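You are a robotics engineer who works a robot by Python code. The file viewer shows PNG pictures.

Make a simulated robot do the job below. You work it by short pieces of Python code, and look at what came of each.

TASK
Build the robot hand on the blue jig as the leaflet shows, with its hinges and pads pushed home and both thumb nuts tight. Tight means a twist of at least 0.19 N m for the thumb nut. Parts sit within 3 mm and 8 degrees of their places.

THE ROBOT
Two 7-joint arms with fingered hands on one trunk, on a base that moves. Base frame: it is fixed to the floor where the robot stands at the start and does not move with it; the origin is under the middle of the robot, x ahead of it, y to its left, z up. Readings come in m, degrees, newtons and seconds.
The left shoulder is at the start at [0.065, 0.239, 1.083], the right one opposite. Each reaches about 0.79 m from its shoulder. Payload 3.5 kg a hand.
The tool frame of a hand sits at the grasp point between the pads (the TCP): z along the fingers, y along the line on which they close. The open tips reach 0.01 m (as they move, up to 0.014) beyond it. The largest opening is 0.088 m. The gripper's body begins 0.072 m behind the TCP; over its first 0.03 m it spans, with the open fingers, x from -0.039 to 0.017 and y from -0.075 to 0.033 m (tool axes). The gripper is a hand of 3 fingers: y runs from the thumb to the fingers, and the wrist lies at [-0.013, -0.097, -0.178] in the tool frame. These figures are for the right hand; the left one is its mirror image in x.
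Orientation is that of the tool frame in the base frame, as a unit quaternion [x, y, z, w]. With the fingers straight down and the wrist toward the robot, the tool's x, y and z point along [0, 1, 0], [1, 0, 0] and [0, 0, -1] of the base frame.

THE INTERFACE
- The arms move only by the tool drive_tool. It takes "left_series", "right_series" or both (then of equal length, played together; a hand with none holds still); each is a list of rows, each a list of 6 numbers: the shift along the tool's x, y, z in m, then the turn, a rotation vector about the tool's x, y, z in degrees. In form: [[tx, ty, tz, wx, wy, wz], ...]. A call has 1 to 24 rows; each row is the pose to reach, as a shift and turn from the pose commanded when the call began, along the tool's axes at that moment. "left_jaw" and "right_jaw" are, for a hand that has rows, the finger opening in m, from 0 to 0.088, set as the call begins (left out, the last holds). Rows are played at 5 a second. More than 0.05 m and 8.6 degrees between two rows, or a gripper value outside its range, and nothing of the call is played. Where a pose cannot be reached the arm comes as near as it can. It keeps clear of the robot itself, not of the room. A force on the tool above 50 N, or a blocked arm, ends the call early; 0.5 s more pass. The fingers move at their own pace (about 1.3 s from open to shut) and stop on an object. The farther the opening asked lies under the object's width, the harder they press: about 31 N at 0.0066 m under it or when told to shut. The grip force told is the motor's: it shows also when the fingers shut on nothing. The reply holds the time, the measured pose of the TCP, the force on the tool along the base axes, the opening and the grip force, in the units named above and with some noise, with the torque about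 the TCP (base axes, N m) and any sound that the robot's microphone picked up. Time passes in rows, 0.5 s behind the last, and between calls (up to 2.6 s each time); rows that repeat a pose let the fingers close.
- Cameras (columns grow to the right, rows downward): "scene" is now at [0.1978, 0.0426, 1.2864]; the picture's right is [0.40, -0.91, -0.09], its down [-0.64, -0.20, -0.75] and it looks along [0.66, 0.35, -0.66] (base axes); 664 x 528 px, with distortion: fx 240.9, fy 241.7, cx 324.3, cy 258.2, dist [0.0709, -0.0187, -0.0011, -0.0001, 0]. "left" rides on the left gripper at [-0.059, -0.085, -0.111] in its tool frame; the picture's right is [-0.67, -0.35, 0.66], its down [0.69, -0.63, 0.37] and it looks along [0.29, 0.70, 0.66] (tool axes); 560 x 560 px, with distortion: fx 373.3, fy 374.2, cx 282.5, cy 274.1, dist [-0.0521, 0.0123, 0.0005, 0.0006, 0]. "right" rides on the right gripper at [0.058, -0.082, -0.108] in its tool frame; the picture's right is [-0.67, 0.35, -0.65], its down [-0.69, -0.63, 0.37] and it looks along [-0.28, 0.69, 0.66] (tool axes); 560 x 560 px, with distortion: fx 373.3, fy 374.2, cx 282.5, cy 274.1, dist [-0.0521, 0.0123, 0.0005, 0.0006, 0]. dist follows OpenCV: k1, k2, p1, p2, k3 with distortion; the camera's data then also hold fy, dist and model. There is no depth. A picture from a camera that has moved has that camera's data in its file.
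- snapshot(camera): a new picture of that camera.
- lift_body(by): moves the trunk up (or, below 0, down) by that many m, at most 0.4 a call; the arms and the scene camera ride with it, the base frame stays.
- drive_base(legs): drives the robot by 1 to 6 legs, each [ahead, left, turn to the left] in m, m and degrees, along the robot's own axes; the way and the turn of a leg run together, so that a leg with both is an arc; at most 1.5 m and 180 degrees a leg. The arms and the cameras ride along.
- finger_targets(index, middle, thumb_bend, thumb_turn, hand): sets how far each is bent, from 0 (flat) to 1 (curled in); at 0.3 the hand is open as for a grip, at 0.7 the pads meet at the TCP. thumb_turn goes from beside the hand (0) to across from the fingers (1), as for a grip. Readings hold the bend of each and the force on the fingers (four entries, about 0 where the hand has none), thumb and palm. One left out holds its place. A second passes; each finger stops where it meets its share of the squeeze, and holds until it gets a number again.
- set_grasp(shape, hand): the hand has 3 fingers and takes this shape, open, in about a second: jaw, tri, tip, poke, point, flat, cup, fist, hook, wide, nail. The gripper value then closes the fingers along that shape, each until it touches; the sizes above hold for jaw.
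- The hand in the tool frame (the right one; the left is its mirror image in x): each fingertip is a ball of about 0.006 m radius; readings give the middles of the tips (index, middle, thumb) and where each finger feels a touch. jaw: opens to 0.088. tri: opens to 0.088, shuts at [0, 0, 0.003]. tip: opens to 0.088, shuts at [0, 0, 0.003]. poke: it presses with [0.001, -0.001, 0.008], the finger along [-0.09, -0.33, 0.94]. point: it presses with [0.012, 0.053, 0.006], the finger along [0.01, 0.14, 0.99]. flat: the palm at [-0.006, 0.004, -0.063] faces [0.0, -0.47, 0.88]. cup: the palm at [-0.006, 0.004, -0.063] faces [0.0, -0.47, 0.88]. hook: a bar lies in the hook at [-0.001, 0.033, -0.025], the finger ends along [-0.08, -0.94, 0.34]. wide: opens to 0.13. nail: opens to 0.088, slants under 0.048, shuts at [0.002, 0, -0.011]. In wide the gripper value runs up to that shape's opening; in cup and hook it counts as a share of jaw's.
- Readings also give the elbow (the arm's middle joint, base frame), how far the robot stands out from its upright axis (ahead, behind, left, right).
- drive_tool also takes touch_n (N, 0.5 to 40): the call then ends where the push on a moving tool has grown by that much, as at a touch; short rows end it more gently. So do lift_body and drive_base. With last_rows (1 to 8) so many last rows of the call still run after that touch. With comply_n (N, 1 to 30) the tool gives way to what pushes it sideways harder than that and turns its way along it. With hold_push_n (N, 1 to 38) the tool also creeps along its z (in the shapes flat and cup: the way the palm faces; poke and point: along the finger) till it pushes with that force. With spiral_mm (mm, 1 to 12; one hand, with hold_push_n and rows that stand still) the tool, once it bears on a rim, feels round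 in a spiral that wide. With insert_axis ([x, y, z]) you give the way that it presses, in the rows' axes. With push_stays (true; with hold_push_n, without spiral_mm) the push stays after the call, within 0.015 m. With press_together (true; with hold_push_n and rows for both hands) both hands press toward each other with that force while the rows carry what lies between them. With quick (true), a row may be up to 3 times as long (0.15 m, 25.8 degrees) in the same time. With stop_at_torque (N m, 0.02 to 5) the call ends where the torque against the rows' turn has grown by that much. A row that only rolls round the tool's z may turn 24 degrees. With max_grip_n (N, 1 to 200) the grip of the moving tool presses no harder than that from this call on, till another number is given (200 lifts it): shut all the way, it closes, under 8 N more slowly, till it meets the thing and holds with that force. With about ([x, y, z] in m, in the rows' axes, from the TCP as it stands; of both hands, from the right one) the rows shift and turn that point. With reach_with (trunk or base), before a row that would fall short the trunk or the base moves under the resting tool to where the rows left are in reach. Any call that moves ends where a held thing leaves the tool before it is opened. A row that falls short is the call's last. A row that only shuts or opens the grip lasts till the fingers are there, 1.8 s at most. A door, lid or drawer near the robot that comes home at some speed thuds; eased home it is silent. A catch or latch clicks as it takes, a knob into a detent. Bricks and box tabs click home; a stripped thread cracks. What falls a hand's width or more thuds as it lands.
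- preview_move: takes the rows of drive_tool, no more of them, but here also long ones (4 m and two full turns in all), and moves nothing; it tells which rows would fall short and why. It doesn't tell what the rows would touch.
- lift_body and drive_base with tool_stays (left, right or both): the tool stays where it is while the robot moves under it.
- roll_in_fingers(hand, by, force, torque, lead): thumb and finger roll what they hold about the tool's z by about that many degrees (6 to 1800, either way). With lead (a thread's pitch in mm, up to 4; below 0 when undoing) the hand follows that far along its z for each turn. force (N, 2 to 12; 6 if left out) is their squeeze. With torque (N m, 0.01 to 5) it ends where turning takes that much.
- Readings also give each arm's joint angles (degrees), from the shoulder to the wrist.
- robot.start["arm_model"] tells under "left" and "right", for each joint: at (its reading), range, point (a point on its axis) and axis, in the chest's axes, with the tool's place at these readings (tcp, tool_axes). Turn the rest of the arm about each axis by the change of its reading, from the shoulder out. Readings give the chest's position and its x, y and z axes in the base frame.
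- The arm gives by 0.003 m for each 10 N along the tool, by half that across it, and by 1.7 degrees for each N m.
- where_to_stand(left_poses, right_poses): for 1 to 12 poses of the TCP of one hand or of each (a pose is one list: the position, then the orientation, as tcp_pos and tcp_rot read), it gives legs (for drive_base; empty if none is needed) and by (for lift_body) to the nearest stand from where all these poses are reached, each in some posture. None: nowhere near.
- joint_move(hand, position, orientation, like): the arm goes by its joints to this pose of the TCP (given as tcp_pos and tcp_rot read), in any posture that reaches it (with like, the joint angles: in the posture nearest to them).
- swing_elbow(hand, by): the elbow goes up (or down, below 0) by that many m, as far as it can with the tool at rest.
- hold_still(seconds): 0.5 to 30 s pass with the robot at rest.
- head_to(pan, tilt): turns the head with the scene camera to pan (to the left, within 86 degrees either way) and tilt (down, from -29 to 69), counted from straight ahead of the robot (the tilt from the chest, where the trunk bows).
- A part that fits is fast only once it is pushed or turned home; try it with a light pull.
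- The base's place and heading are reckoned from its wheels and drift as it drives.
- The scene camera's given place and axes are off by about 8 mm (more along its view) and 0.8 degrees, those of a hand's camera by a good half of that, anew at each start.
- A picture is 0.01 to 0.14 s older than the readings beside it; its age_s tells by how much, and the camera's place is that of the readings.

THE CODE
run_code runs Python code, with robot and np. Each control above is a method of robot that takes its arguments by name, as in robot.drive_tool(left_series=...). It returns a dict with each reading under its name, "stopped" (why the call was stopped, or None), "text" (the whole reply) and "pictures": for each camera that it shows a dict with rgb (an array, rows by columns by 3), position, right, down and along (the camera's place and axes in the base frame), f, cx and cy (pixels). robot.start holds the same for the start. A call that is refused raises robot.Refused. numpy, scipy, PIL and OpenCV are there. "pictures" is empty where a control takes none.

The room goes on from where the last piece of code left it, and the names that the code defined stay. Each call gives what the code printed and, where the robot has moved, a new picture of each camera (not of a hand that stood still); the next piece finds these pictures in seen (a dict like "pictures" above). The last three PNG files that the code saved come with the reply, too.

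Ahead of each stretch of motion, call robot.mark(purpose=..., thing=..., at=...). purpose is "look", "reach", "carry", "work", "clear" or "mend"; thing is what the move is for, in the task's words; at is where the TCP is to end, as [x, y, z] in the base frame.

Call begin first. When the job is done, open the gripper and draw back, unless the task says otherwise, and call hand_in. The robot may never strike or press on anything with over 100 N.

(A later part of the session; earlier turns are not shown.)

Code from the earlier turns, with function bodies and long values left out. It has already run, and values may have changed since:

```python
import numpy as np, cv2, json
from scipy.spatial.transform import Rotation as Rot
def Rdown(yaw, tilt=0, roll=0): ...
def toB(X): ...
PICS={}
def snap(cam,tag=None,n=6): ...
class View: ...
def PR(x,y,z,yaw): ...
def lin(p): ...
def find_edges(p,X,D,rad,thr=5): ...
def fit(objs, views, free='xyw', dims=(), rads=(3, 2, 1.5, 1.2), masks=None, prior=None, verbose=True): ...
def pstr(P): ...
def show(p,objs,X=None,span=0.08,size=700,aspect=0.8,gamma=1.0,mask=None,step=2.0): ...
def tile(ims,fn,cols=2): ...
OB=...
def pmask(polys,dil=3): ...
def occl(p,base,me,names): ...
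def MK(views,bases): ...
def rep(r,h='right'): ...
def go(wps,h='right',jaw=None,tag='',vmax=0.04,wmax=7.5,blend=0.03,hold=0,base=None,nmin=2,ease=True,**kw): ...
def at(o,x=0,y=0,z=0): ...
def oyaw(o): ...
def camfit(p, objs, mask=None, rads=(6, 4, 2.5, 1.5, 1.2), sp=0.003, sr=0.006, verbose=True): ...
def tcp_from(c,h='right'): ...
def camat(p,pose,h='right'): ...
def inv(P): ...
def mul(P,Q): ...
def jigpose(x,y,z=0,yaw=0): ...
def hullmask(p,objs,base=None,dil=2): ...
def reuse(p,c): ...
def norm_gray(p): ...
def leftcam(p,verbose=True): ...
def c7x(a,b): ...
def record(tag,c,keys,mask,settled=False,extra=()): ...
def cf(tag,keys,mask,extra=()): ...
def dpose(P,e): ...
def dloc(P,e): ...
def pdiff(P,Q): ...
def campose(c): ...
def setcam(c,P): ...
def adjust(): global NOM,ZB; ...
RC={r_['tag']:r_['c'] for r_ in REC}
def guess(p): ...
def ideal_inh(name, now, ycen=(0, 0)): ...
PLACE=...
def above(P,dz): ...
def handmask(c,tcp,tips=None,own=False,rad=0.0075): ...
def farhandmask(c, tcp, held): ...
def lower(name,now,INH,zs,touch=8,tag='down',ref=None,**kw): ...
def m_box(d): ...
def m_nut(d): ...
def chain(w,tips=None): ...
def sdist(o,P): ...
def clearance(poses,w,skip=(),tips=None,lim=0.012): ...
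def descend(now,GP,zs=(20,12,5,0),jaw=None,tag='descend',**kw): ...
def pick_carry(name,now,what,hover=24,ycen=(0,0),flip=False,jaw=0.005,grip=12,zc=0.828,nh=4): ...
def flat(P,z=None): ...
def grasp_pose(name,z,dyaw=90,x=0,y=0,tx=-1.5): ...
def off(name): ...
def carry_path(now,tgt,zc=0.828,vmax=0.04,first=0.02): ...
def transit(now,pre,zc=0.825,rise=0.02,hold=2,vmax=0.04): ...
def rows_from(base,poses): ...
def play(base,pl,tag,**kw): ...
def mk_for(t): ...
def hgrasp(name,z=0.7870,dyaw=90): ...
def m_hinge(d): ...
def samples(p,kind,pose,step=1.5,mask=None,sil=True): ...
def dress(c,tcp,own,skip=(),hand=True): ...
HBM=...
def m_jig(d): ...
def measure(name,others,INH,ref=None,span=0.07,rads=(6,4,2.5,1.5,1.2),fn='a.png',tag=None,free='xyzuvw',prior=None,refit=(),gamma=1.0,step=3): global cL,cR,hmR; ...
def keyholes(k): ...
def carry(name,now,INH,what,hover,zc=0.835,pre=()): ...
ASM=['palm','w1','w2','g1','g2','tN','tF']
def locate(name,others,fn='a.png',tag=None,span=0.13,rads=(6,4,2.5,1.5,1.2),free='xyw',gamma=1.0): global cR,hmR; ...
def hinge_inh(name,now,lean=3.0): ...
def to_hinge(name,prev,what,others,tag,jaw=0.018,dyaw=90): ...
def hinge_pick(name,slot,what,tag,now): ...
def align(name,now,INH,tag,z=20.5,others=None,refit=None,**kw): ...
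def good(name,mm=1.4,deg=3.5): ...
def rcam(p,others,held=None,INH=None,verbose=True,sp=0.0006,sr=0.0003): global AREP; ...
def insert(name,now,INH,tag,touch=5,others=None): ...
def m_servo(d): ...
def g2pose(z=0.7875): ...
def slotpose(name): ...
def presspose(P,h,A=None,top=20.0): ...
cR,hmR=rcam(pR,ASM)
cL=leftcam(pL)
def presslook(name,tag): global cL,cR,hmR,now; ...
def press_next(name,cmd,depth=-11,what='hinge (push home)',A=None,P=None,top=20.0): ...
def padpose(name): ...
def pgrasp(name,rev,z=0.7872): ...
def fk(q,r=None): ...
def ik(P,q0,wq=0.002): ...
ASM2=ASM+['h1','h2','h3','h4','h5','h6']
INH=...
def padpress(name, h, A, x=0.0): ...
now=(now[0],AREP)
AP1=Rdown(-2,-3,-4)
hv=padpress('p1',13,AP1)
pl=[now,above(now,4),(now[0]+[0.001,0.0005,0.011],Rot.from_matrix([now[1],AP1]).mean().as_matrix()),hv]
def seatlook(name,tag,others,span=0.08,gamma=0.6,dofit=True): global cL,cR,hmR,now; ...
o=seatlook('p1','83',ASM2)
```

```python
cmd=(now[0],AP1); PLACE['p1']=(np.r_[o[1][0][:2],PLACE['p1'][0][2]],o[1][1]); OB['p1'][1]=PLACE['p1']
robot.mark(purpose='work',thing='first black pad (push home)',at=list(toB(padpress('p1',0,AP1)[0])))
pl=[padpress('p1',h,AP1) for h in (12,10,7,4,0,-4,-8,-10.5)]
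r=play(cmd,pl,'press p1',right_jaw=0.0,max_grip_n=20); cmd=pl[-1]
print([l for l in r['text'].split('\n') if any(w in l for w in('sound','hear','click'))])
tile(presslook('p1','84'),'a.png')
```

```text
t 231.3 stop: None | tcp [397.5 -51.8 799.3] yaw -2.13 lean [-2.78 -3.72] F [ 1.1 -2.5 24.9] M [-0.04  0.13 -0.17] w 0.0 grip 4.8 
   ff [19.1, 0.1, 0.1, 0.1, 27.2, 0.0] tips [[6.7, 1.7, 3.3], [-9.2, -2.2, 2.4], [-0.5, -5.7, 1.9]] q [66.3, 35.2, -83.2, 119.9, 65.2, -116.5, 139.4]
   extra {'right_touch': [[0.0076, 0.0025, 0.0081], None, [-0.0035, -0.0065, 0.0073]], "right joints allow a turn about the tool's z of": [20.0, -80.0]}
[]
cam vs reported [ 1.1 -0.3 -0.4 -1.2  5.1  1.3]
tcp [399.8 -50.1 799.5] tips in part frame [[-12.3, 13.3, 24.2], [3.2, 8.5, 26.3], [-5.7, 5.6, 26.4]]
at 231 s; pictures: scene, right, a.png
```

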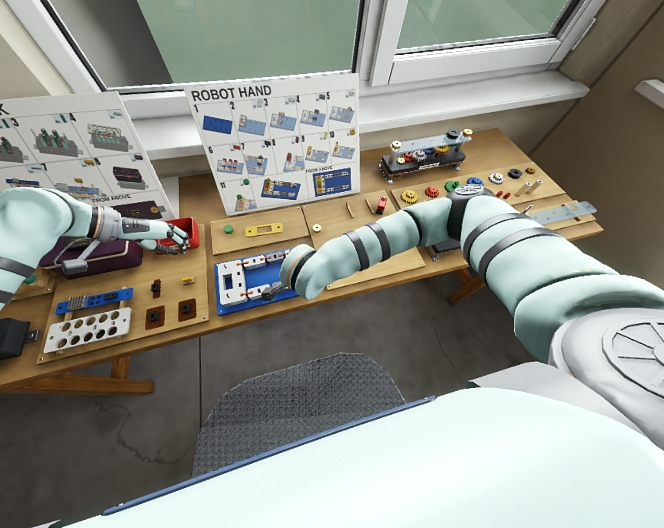

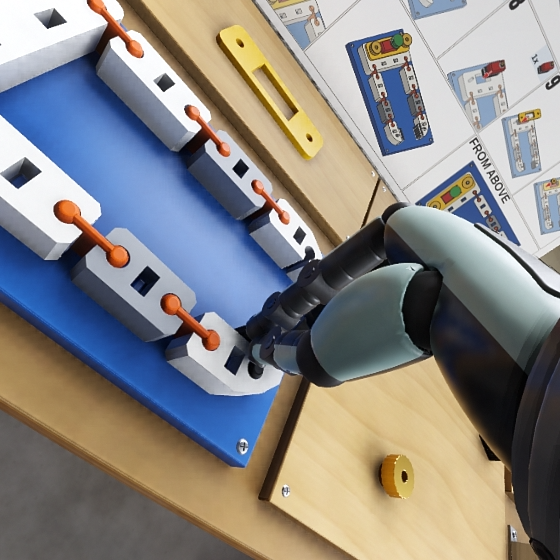

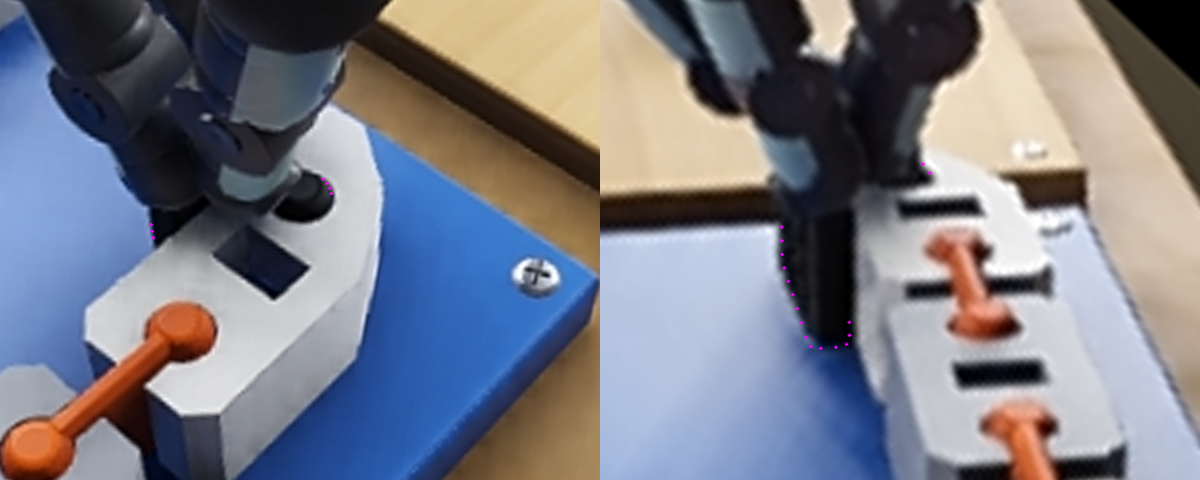

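```python
cmd=(np.r_[now[0][:2],cmd[0][2]],AP1)
g=pgrasp('p2',1); pre=above(g,20)
robot.mark(purpose='reach',thing='second black pad',at=list(toB(g[0])))
up=above(cmd,15)
pl=[up]+carry_path(up,pre,zc=0.826,first=0.012)
print(len(pl),clearance(pl[1:],0.03))
r=play(cmd,pl,'to p2',right_jaw=0.030)
now=locate('p2',['s1','s2','n1','n2','servo','jig'],tag='85',gamma=0.6)
```

```text
13 {'p2': 9.2, 'servo': 11.5}
t 234.4 stop: None | tcp [ 501.2 -339.7  807.9] yaw -28.27 lean [0.1  0.05] F [-0.5  0.8  1.2] M [ 0.02  0.01 -0.04] w 0.03 grip 0.0 
   ff [0.0, 0.1, 0.0, 0.0, 0.0, 0.1] tips [[4.9, 20.9, 3.3], [-8.6, 21.3, 3.0], [-0.1, -21.2, 1.8]] q [56.2, 74.5, -72.6, 111.5, 55.2, -78.6, 119.6]
   extra {"right joints allow a turn about the tool's z of": [40.0, -50.0]}
cam vs reported [-0.7  2.5  1.2 -3.4  0.6 -1.1]
pad [ 508.96 -340.5   769.01] yaw 61.83 lean(x,y) [0. 0.] sd [0.03 0.04 0.18] [(96, 0.13)]
moved [-0.2 -0.6  0. ] tcp [ 503.2 -336.2  809.8] yaw -28.41 lean [ 0.13 -0.31] | part in tool [-0.9  6.9 40.9] dyaw 90.24
at 234 s; pictures: scene, right, a.png
```

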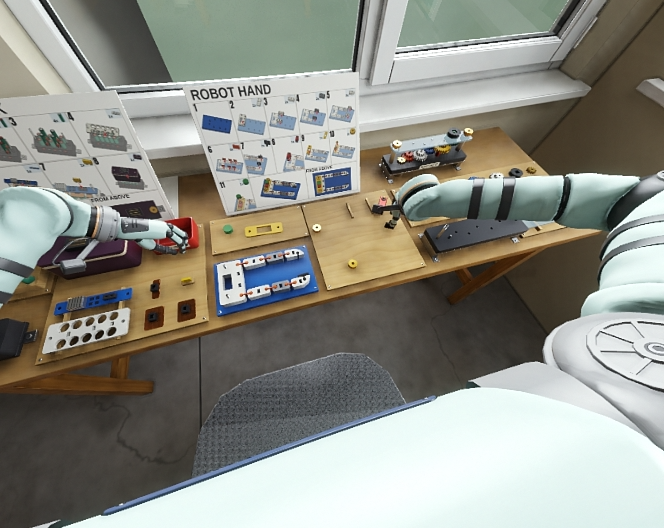

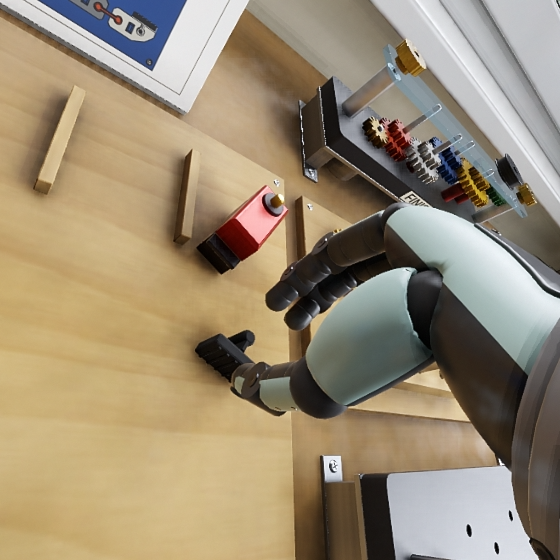

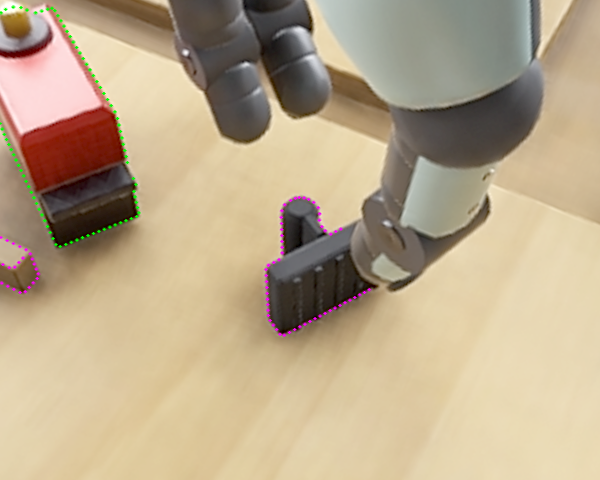

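```python
RC['R85']=cR
g=pgrasp('p2',1); now=(now[0],AREP); print(clearance([above(g,z) for z in(15,10,5,0)],0.03))
r=descend(now,g,zs=(15,6,0),tag='down p2')
now=locate('p2',['s1','s2','servo'],tag='86',gamma=0.6,span=0.1); RC['R86']=cR
```

```text
{'p2': 6.6, 'servo': 9.7}
t 235.4 stop: None | tcp [ 504.9 -338.6  786.1] yaw -28.37 lean [ 0.15 -0.06] F [ 1.2 -0.5 -0.4] M [-0.01  0.    0.  ] w 0.03 grip 0.1 
   ff [0.1, 0.1, 0.1, 0.0, 0.0, 0.1] tips [[4.9, 20.9, 3.3], [-8.6, 21.3, 3.0], [-0.1, -21.2, 1.8]] q [55.4, 71.8, -74.8, 108.2, 51.7, -76.2, 120.4]
   extra {"right joints allow a turn about the tool's z of": [50.0, -50.0]}
cam vs reported [-1.1  2.7  1.7 -1.7  3.  -1. ]
pad [ 508.92 -340.55  769.01] yaw 62.05 lean(x,y) [0. 0.] sd [0.03 0.04 0.15] [(96, 0.1)]
moved [-0.  -0.1  0. ] tcp [ 505.2 -335.5  786.2] yaw -28.44 lean [-0.03 -0.18] | part in tool [-2.6  5.7 17.2] dyaw 90.49
at 235 s; pictures: scene, right, a.png
```

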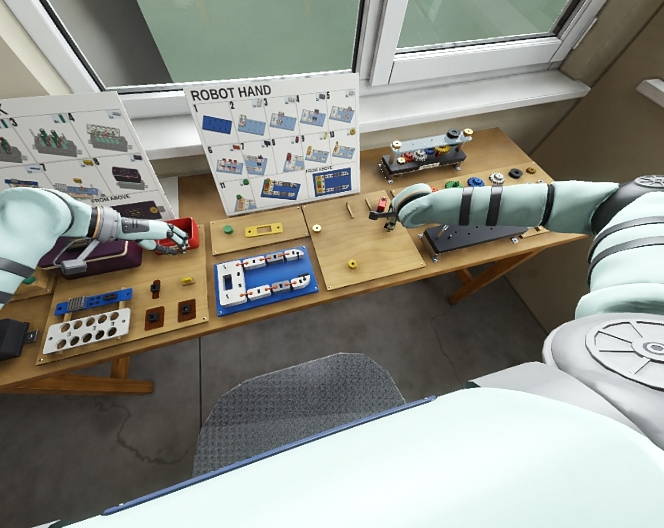

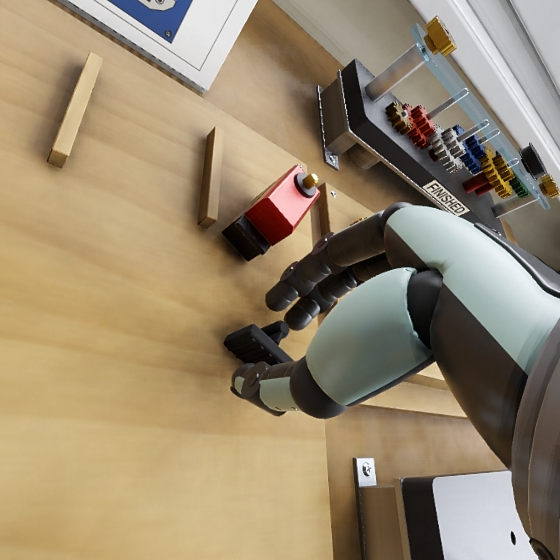

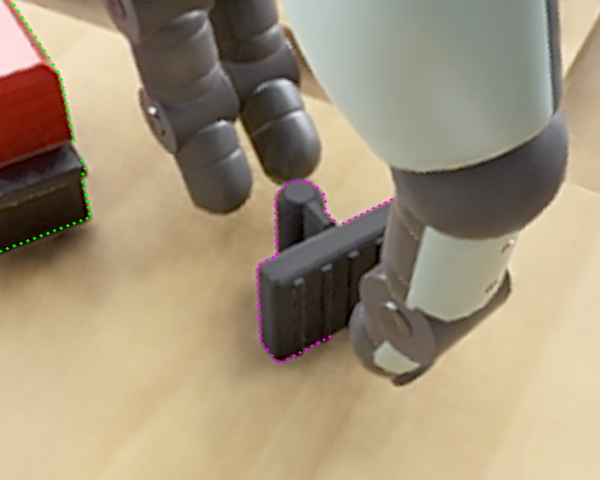

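```python
now=(now[0],AREP); INH=mul(inv(now),OB['p2'][1])
n2=(now[0]+[0,0,0.0008]-now[1][:,0]*0.0004,now[1])
r=play(now,[n2,n2],'close p2',right_jaw=0.005,max_grip_n=9)
now=locate('p2',['s1','s2','servo'],tag='87',gamma=0.6,span=0.08,free='xyzuvw')
```

```text
t 236.9 stop: None | tcp [ 503.9 -338.2  785.5] yaw -28.28 lean [0.21 0.09] F [ 0.   0.1 -0.6] M [-0.03 -0.01 -0.02] w 0.0099 grip 9.8 
   ff [9.1, 3.9, 0.1, 0.0, 4.5, 0.0] tips [[4.6, 6.7, 3.6], [-9.7, 7.8, 2.4], [0.0, -7.4, 1.4]] q [55.4, 71.9, -74.8, 108.3, 51.7, -76.2, 120.3]
   extra {'right_touch': [[0.0036, 0.007, 0.0016], [-0.0061, 0.0108, -0.0009], [0.0004, -0.0027, 0.0011]], "right joints allow a turn about the tool's z of": [50.0, -50.0]}
cam vs reported [-0.8  3.6  1.4 -4.2  1.6 -3.6]
pad [ 508.94 -336.94  771.59] yaw 68.58 lean(x,y) [ 9.75 -1.38] sd [0.38 0.88 0.96 0.64 0.68 0.73] [(71, 0.21)]
moved [0.  3.6 2.6] tcp [ 505.1 -335.7  787.1] yaw -28.44 lean [ 0.06 -0.25] | part in tool [ 0.8  3.9 15.5] dyaw 97.03
at 237 s; pictures: scene, right, a.png
```

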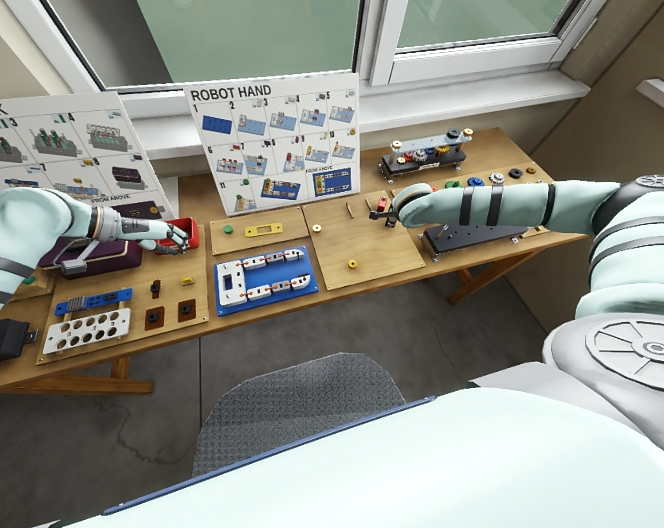

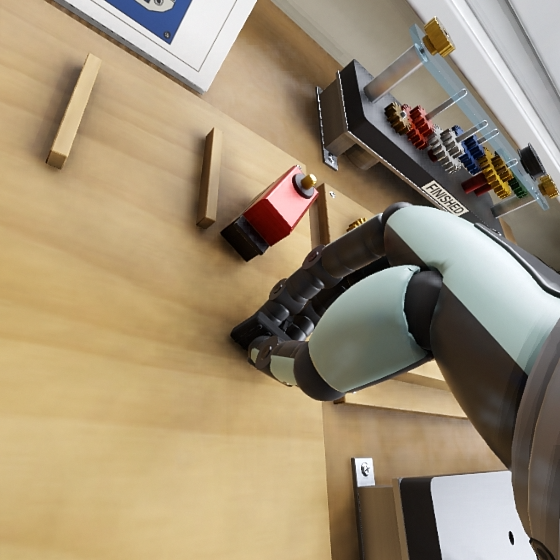

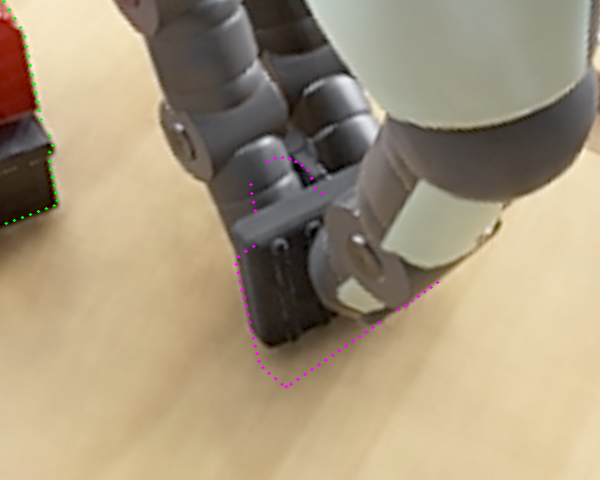

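```python
o=OB['p2']; o[1]=mul(now,(np.array([-0.0025,0.0116,0.0181]),INH[1]))
fit([o],[cR],'xyw',masks=[HBM],rads=(4,2.5,1.5,1.2)); print(pstr(mul(inv(now),o[1])))
im1=show(cR,[o],span=0.06,size=700,mask=HBM,gamma=0.5)
o2=[o[0],o[1]]; fit([o2],[cR],'xyuvw',masks=[HBM],rads=(2,1.5,1.2),prior={'u':2,'v':2}); print(pstr(mul(inv(now),o2[1])))
im2=View(cR,o[1][0]+[0,0,0.009],0.06,700,0.8,gamma=0.5).im
tile([im1,im2],'a.png')
```

```text
pad [ 513.5  -344.45  769.07] yaw 61.09 lean(x,y) [0.08 0.17] sd [0.36 0.13 1.44] [(46, 0.35)]
[-3.64 11.52 18.1 ] yaw 0.47 lean(x,y) [-0.01  0.16]
pad [ 512.58 -343.94  769.07] yaw 61.12 lean(x,y) [ 7.72 -0.72] sd [0.21 0.22 0.5  0.44 0.65] [(53, 0.11)]
[-3.63 10.47 18.1 ] yaw 0.42 lean(x,y) [2.85 7.3 ]
at 237 s; pictures: a.png
```

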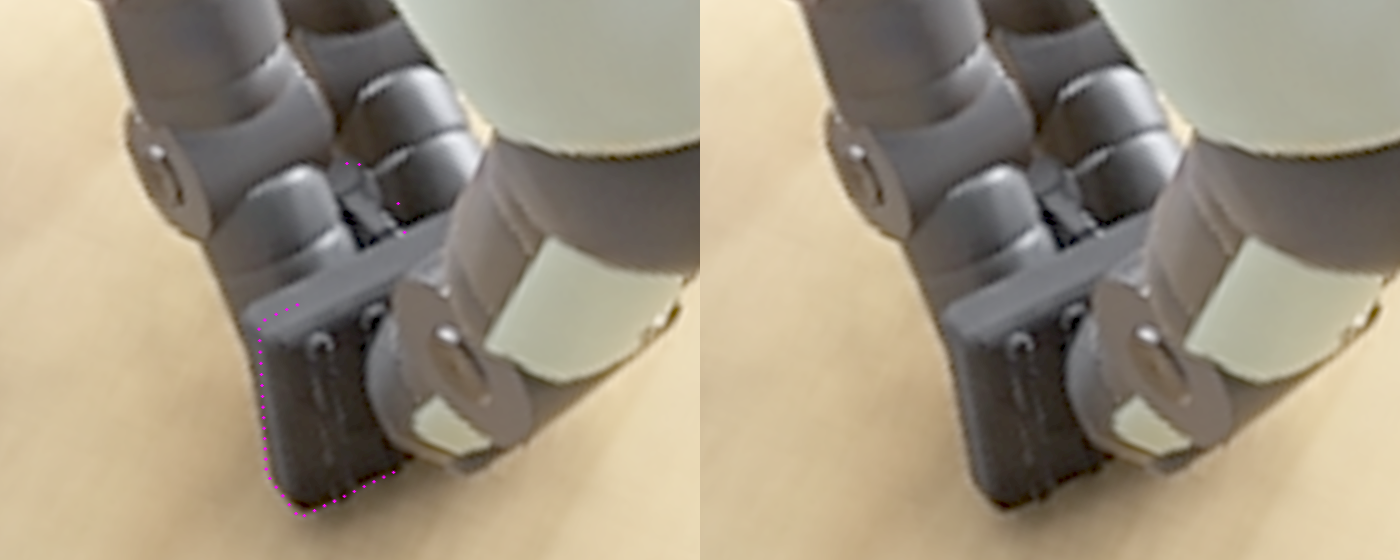

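```python
INH=(np.array([-0.003,0.0112,0.0181]),Rot.from_euler('z',0.4,degrees=True).as_matrix()@np.diag([1,-1,-1.]))
print(pstr(mul(now,INH)),pstr(o[1]))
now=(now[0],AREP)
pl=carry('p2',now,INH,'second black pad',25.5,zc=0.826); print(len(pl))
r=play(now,pl,'carry p2')
ASM3=ASM2+['p1']
now,INH=measure('p2',ASM3,INH,tag='88',refit=['tF'],gamma=0.6)
```

```text
[ 513.52 -343.74  769.07] yaw 61.16 lean(x,y) [-0.06  0.25] [ 513.5  -344.45  769.07] yaw 61.09 lean(x,y) [0.08 0.17]
target [ 0.4554 -0.0525  0.8151] 1.2458757070343955 [0. 0.]
12
t 239.6 stop: None | tcp [453.7 -53.6 814.5] yaw 0.97 lean [0.12 0.39] F [-0.5  0.2 -0.4] M [0.01 0.01 0.  ] w 0.0073 grip 8.9 
   ff [7.5, 3.7, 0.0, 0.1, 5.3, 0.0] tips [[5.2, 6.2, 3.2], [-10.3, 6.8, 2.4], [-0.5, -8.2, 1.3]] q [67.5, 39.5, -79.6, 115.3, 57.3, -100.6, 125.3]
   extra {'right_touch': [[0.0044, 0.0053, 0.0035], [-0.0064, 0.0076, 0.001], [0.0006, -0.0038, 0.0013]], "right joints allow a turn about the tool's z of": [30.0, -60.0]}
cam vs reported [ 1.9 -0.7  0.5  3.4  8.4  1.4]
    tF [142.75  42.05   0.  ] yaw -1.03 lean(x,y) [0. 0.]
pad [464.55 -54.76 797.55] yaw 91.47 lean(x,y) [6.51 5.39] sd [0.11 0.16 0.15 0.34 0.34 0.48] [(62, 0.17), (41, 0.31)]
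OFF its place (W axes): [-2.01  0.2  26.06] yaw 1.05 lean(x,y) [6.51 5.39] | tcp [456.2 -51.5 813.6]
   in tool [-3.6  8.4 16. ]
at 240 s; pictures: scene, right, a.png
```

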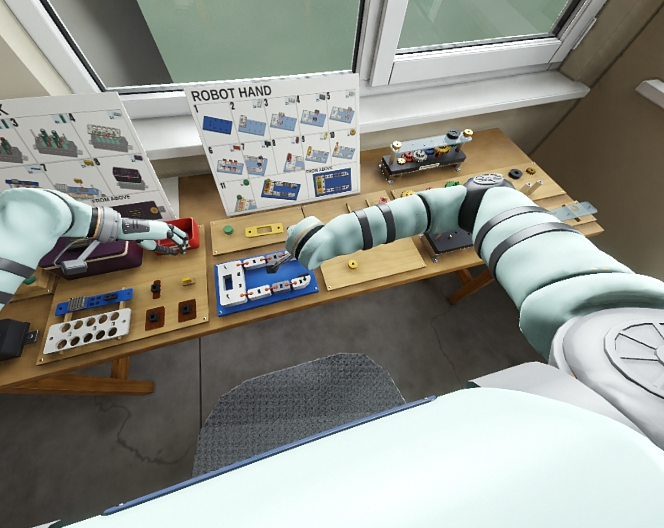

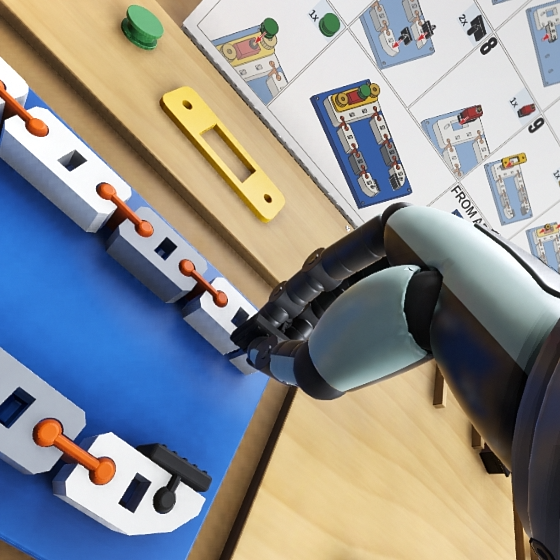

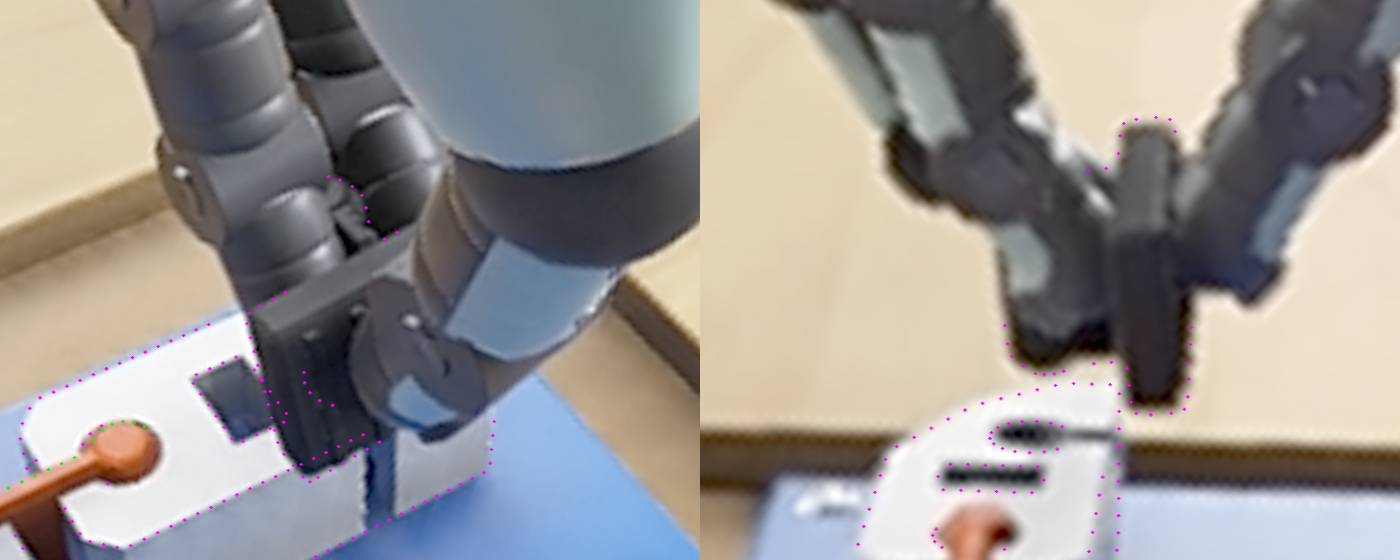

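```python
now,INH=align('p2',now,INH,'89',z=20.6,others=ASM3,refit=['tF'],gamma=0.6)
```

```text
t 240.5 stop: None | tcp [453.4 -56.3 808.9] yaw -0.03 lean [6.23 5.57] F [-0.4 -0.   0. ] M [-0.01 -0.02 -0.02] w 0.0064 grip 8.2 
   ff [9.6, 5.7, 0.0, 0.0, 5.7, 0.0] tips [[4.0, 5.7, 2.6], [-10.3, 6.8, 2.4], [-0.2, -7.4, 1.9]] q [63.0, 41.5, -80.5, 118.2, 44.3, -96.9, 129.0]
   extra {'right_touch': [[0.0033, 0.0069, 0.0032], [-0.0071, 0.0093, 0.0022], [0.0006, -0.0025, 0.0018]], "right joints allow a turn about the tool's z of": [70.0, -230.0]}
cam vs reported [ 1.2 -0.2  0.2  1.4  8.1  3.2]
    tF [142.77  42.11   0.  ] yaw -1.03 lean(x,y) [0. 0.]
pad [466.34 -56.34 792.47] yaw 90.81 lean(x,y) [-0.67  0.68] sd [0.09 0.18 0.14 0.34 0.32 0.6 ] [(57, 0.18), (40, 0.21)]
OFF its place (W axes): [-0.29 -1.36 20.98] yaw 1.01 lean(x,y) [-0.67  0.68] | tcp [456.  -54.  807.7]
   in tool [-3.9  8.8 15.9]
at 241 s; pictures: scene, right, a.png
```

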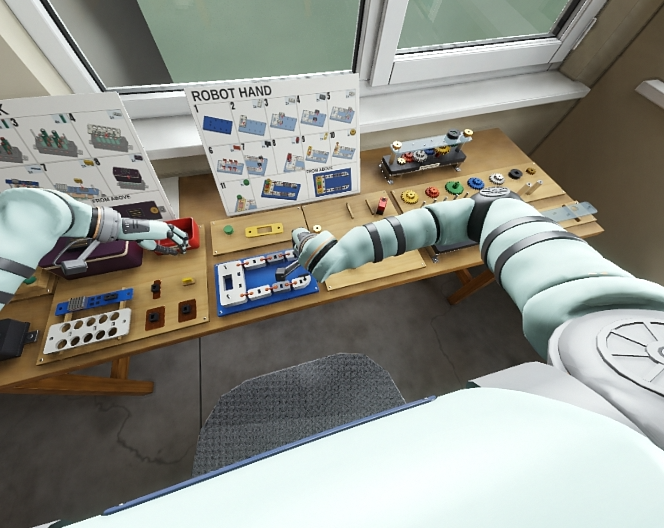

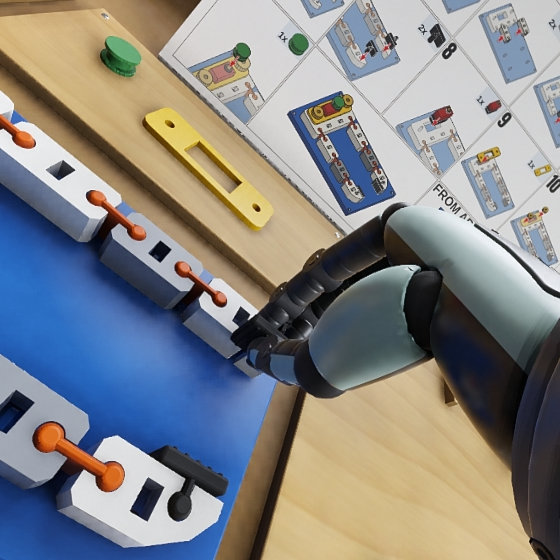

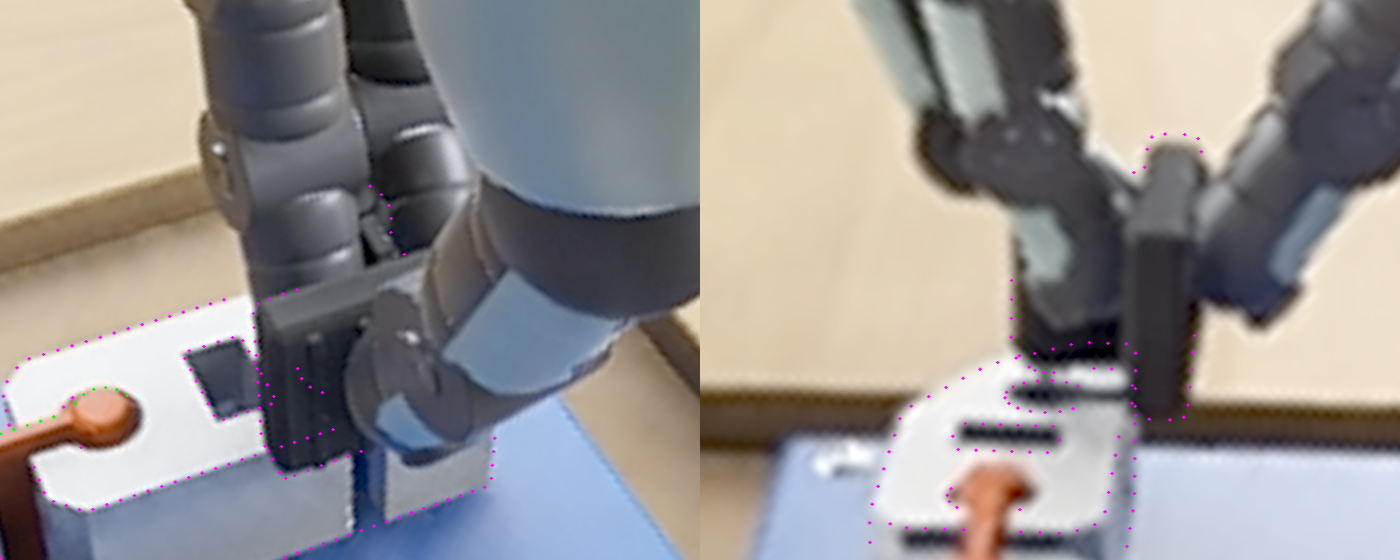

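```python
r,last=lower('p2',now,INH,[20.6,19.6,18.2,16.5,14.8,13.2],touch=5)
now,INH=measure('p2',ASM3,INH,tag='90',rads=(3,2,1.5),span=0.06,gamma=0.6)
```

```text
t 242.2 stop: stopped in row 6 (right hand): the force on the tool changed by as much as was asked; the commanded pose now lies on the row's line, as far along as the tool got | tcp [455.1 -55.2 804.2] yaw -1.19 lean [6.09 5.93] F [ 0.1 -0.7  1.5] M [ 0.02 -0.06 -0.01] w 0.0047 grip 3.2 
   ff [5.2, 3.4, 0.0, 0.0, 1.6, 0.0] tips [[6.0, 5.9, 3.0], [-9.0, 7.2, 2.6], [-0.3, -9.4, 2.2]] q [62.5, 40.9, -80.0, 117.3, 44.4, -97.0, 129.6]
   extra {'right_touch': [[0.0036, 0.0059, 0.002], [-0.0061, 0.0078, 0.0018], [-0.0008, -0.0041, 0.0032]], "right joints allow a turn about the tool's z of": [70.0, -240.0], 'stopped in row 6 (right hand)': "the force on the tool changed by as much as was asked; the commanded pose now lies on the row's line, as far along as the tool got"}
cam vs reported [ 1.2  1.1 -0.5 -1.4  3.9  4. ]
pad [467.46 -53.96 789.76] yaw 92.22 lean(x,y) [ 0.13 -0.1 ] sd [0.14 0.2  0.15 0.62 0.43 0.61] [(62, 0.23), (42, 0.32)]
OFF its place (W axes): [ 0.83  1.02 18.28] yaw 2.40 lean(x,y) [ 0.13 -0.1 ] | tcp [457.4 -52.3 805.3]
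   in tool [-3.1  8.5 16.2]
at 242 s; pictures: scene, a.png
```

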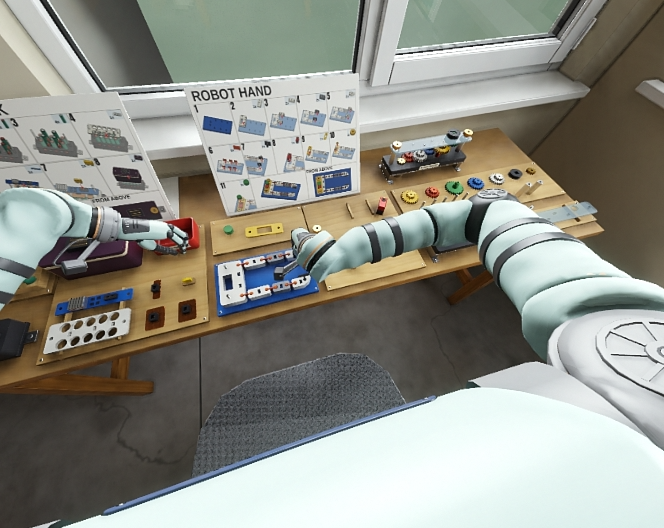

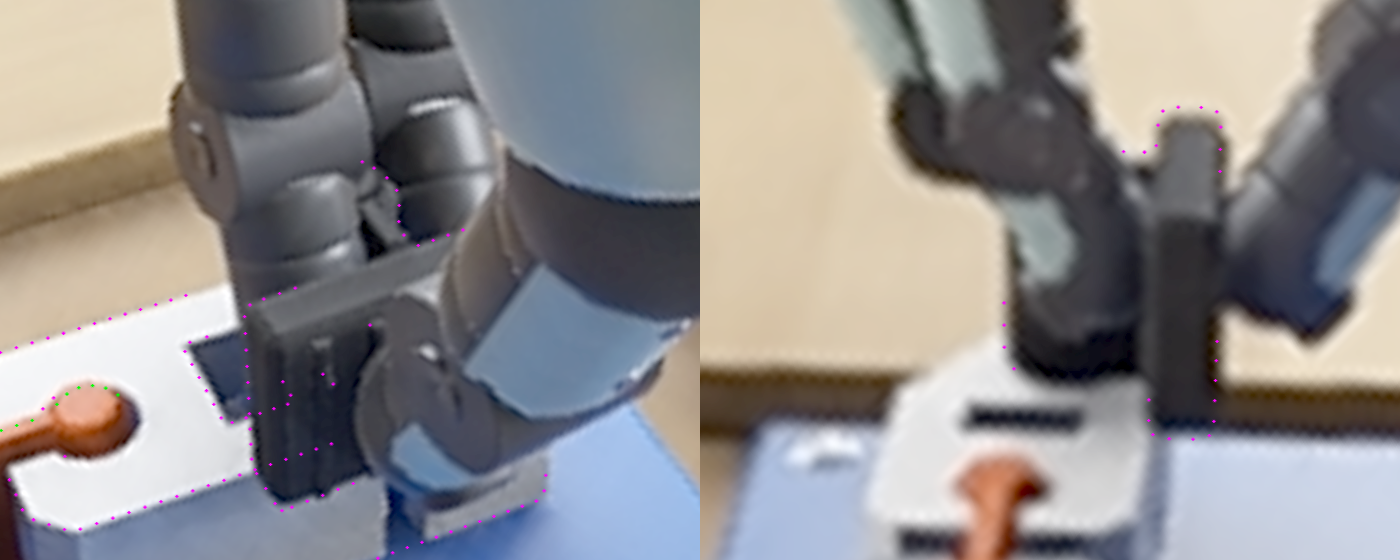

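```python
robot.mark(purpose='carry',thing='second black pad',at=list(toB(mul(above(PLACE['p2'],13),inv(INH))[0])))
ref=(PLACE['p2'][0]+[-0.0002,0,0],PLACE['p2'][1])
r,last=lower('p2',now,INH,[19.0,18.6,17.6,16.2,14.7,13.2],touch=4.5,ref=ref)
now,INH=measure('p2',ASM3,INH,tag='91',rads=(3,2,1.5),span=0.06,gamma=0.6)
```

```text
t 244.0 stop: stopped in row 6 (right hand): the force on the tool changed by as much as was asked; the commanded pose now lies on the row's line, as far along as the tool got | tcp [452.7 -55.1 805.1] yaw -3.87 lean [6.12 5.56] F [-0.   0.3  2.2] M [-0.01 -0.01  0.01] w 0.0051 grip 4.3 
   ff [4.0, 3.1, 0.0, 0.0, 2.7, 0.1] tips [[6.0, 5.9, 3.0], [-10.7, 9.0, 2.4], [-0.3, -9.4, 2.2]] q [61.6, 39.7, -79.1, 117.0, 45.6, -100.7, 132.4]
   extra {'right_touch': [[0.0039, 0.0052, 0.0006], [-0.0084, 0.007, 0.002], [0.0, -0.0038, 0.0024]], "right joints allow a turn about the tool's z of": [60.0, -240.0], 'stopped in row 6 (right hand)': "the force on the tool changed by as much as was asked; the commanded pose now lies on the row's line, as far along as the tool got"}
cam vs reported [ 0.3  0.1  0.4 -3.7  5.5  4.8]
pad [467.23 -55.38 789.67] yaw 89.72 lean(x,y) [0.71 0.04] sd [0.14 0.13 0.2  0.35 0.47 0.38] [(64, 0.12), (35, 0.49)]
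OFF its place (W axes): [ 0.61 -0.4  18.18] yaw -0.10 lean(x,y) [0.71 0.04] | tcp [456.9 -52.8 804.6]
   in tool [-3.5  8.9 15.6]
at 244 s; pictures: scene, a.png
```

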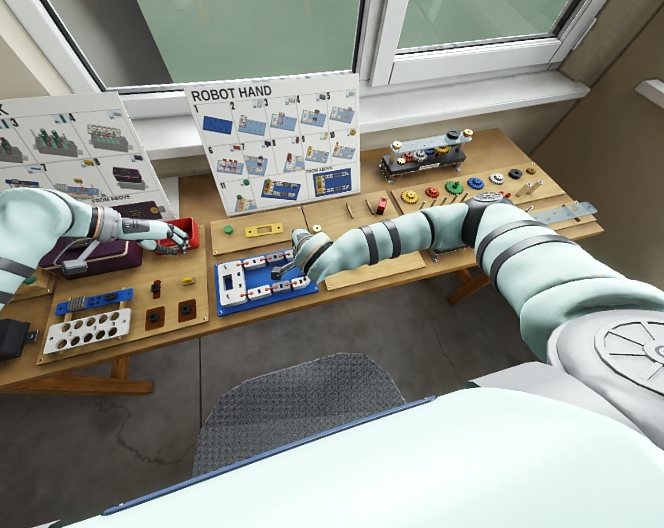

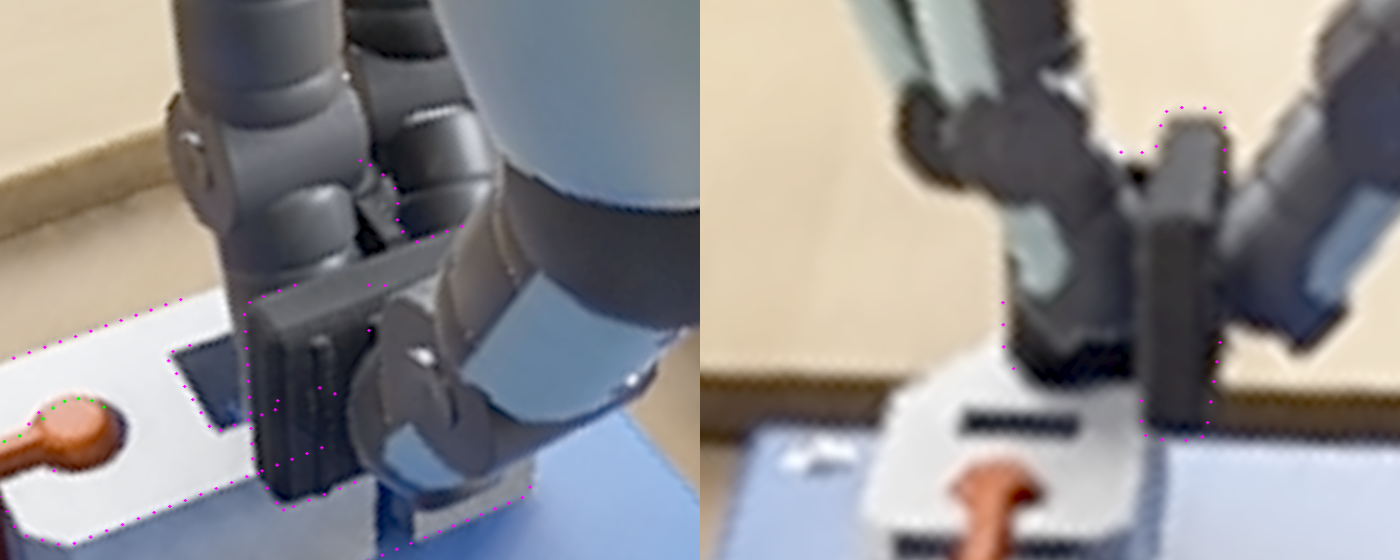

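```python
sv=(cR,cL,hmR,AREP)
c1=dress(cR,now,True,skip=['p1'],hand=False)
o=['pad',OB['p1'][1]]; t=['tipN',OB['tN'][1]]
X=at(o,0,5,19)
im1=show(c1,[o,t],X=X,span=0.05,size=700,gamma=0.6)
c77,hm77=rcam(PICS['R77'],ASM,verbose=True); c77=dress(c77,tcp_from(c77),True,skip=['p2'],hand=False)
im2=show(c77,[OB['tF']],X=at(OB['tF'],11,-3,18),span=0.05,size=700,gamma=0.9)
c75,_=rcam(PICS['R84'],ASM); c75=dress(c75,tcp_from(c75),True,skip=['p2'],hand=False)
im3=show(c75,[OB['tF']],X=at(OB['tF'],11,-3,18),span=0.05,size=700,gamma=0.9)
cl=leftcam(PICS['L84']); cl=dress(cl,now,True,skip=['p2'],hand=False)
im4=show(cl,[OB['tF']],X=at(OB['tF'],11,-3,18),span=0.05,size=700,gamma=1.2)
tile([im1,im2,im3,im4],'a.png'); cR,cL,hmR,AREP=sv
```

```text
cam vs reported [-1.4 -0.6  0.  -2.4 -1.7  3. ]
cam vs reported [ 1.  -0.2 -0.6 -1.5  4.1  1.8]
left cam shift [-0.97  0.65  0.04 -1.29  0.95 -1.01] n 139 med 0.10
at 244 s; pictures: a.png
```

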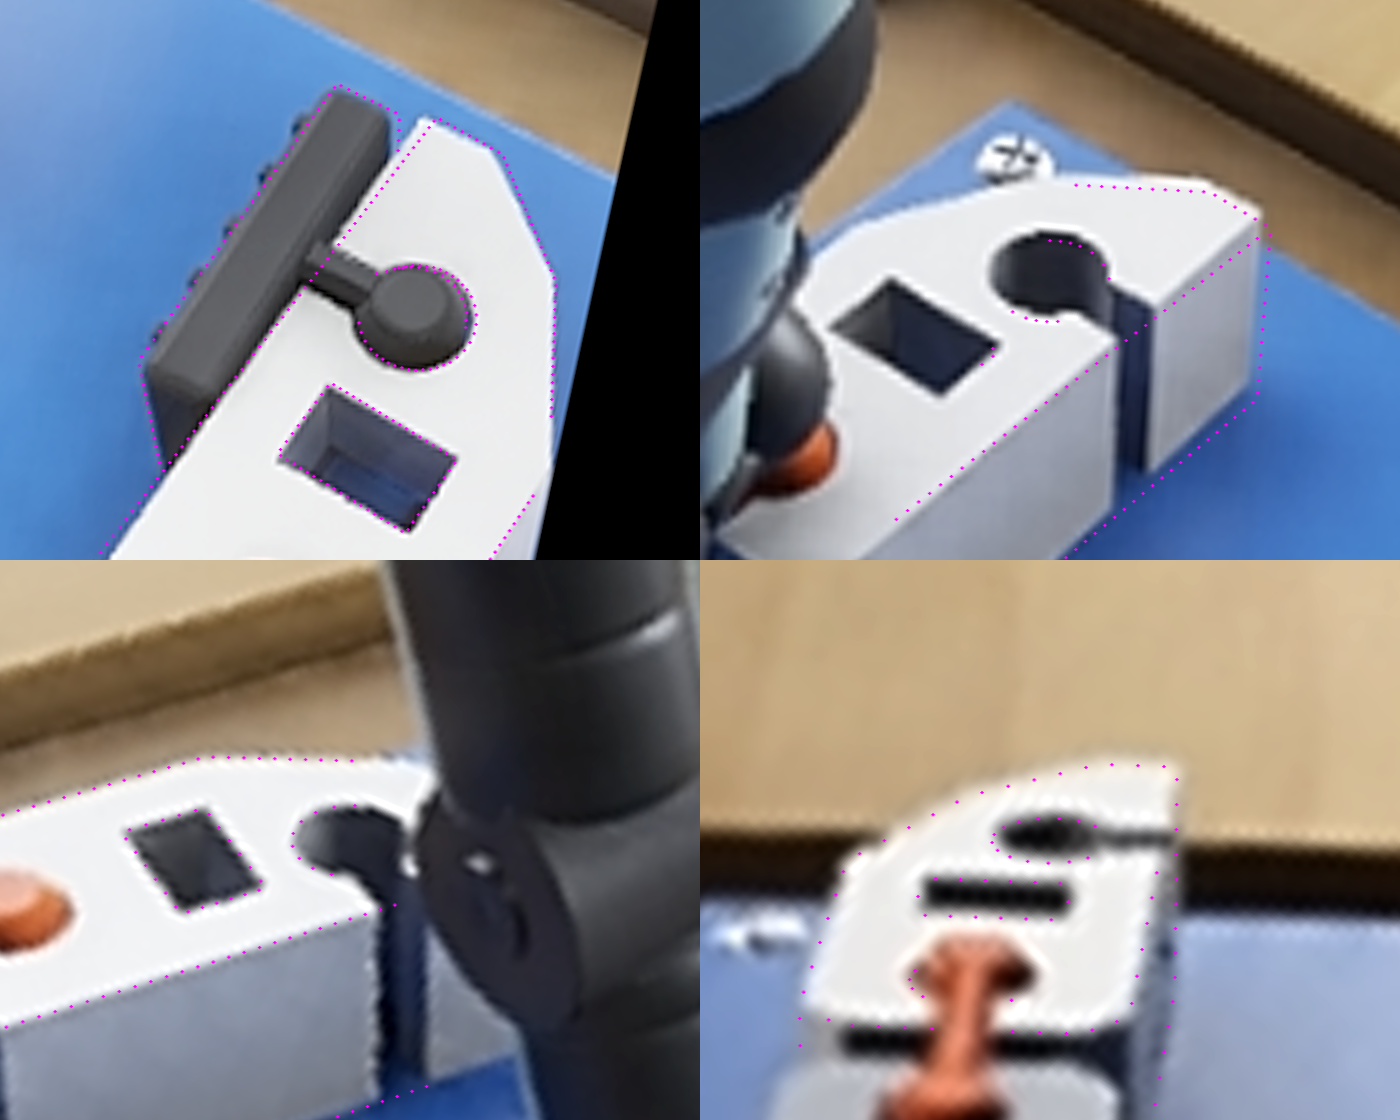

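```python
pR=snap('right','R92',24); pL=snap('left','L92',24)
cR,hmR=rcam(pR,ASM3); cL=leftcam(pL); now=tcp_from(cR)
o=OB['p2']; X=at(OB['tF'],11,-8,19)
ims=[]
for c,gm in((cR,0.55),(cL,0.55)):
    v=View(c,X,0.04,750,0.9,gamma=gm); ims.append(v.im.copy())
for c,gm in((cR,0.55),(cL,0.55)):
    v=View(c,X,0.04,750,0.9,gamma=gm)
    T=OB['tF']; ln=lambda a,b,n=25:np.linspace(a,b,n)
    v.dots(np.vstack([ln(at(T,-10,-11,18),at(T,26,-11,18)),ln(at(T,9.2,-11,0),at(T,9.2,-11,18)),ln(at(T,12.8,-11,0),at(T,12.8,-11,18))]+[[at(T,11+4.25*np.cos(a),-3+4.25*np.sin(a),18) for a in np.linspace(0,6.28,24)]]),(0,255,0))
    v.dots(np.vstack([ln(at(o,13,9,0.3),at(o,-13,9,0.3)),ln(at(o,13,14,0.3),at(o,-13,14,0.3))]+[ln(at(o,x,14.6,2),at(o,x,14.6,18),10) for x in(-10,-5,0,5,10)]+[[at(o,2.35*np.cos(a),2.35*np.sin(a),z) for a in np.linspace(0,6.28,16)] for z in(0.3,20.3)]),(255,0,255))
    ims.append(v.im.copy())
tile(ims,'a.png'); print(cL['position'],cR['position'])
```

```text
cam vs reported [ 0.3  0.1  0.4 -3.7  5.4  4.8]
left cam shift [ 0.06  0.77  0.14 -1.    1.52 -0.95] n 132 med 0.09
[0.436  0.2992 0.9367] [0.3561 0.0025 0.9188]
at 244 s; pictures: a.png
```

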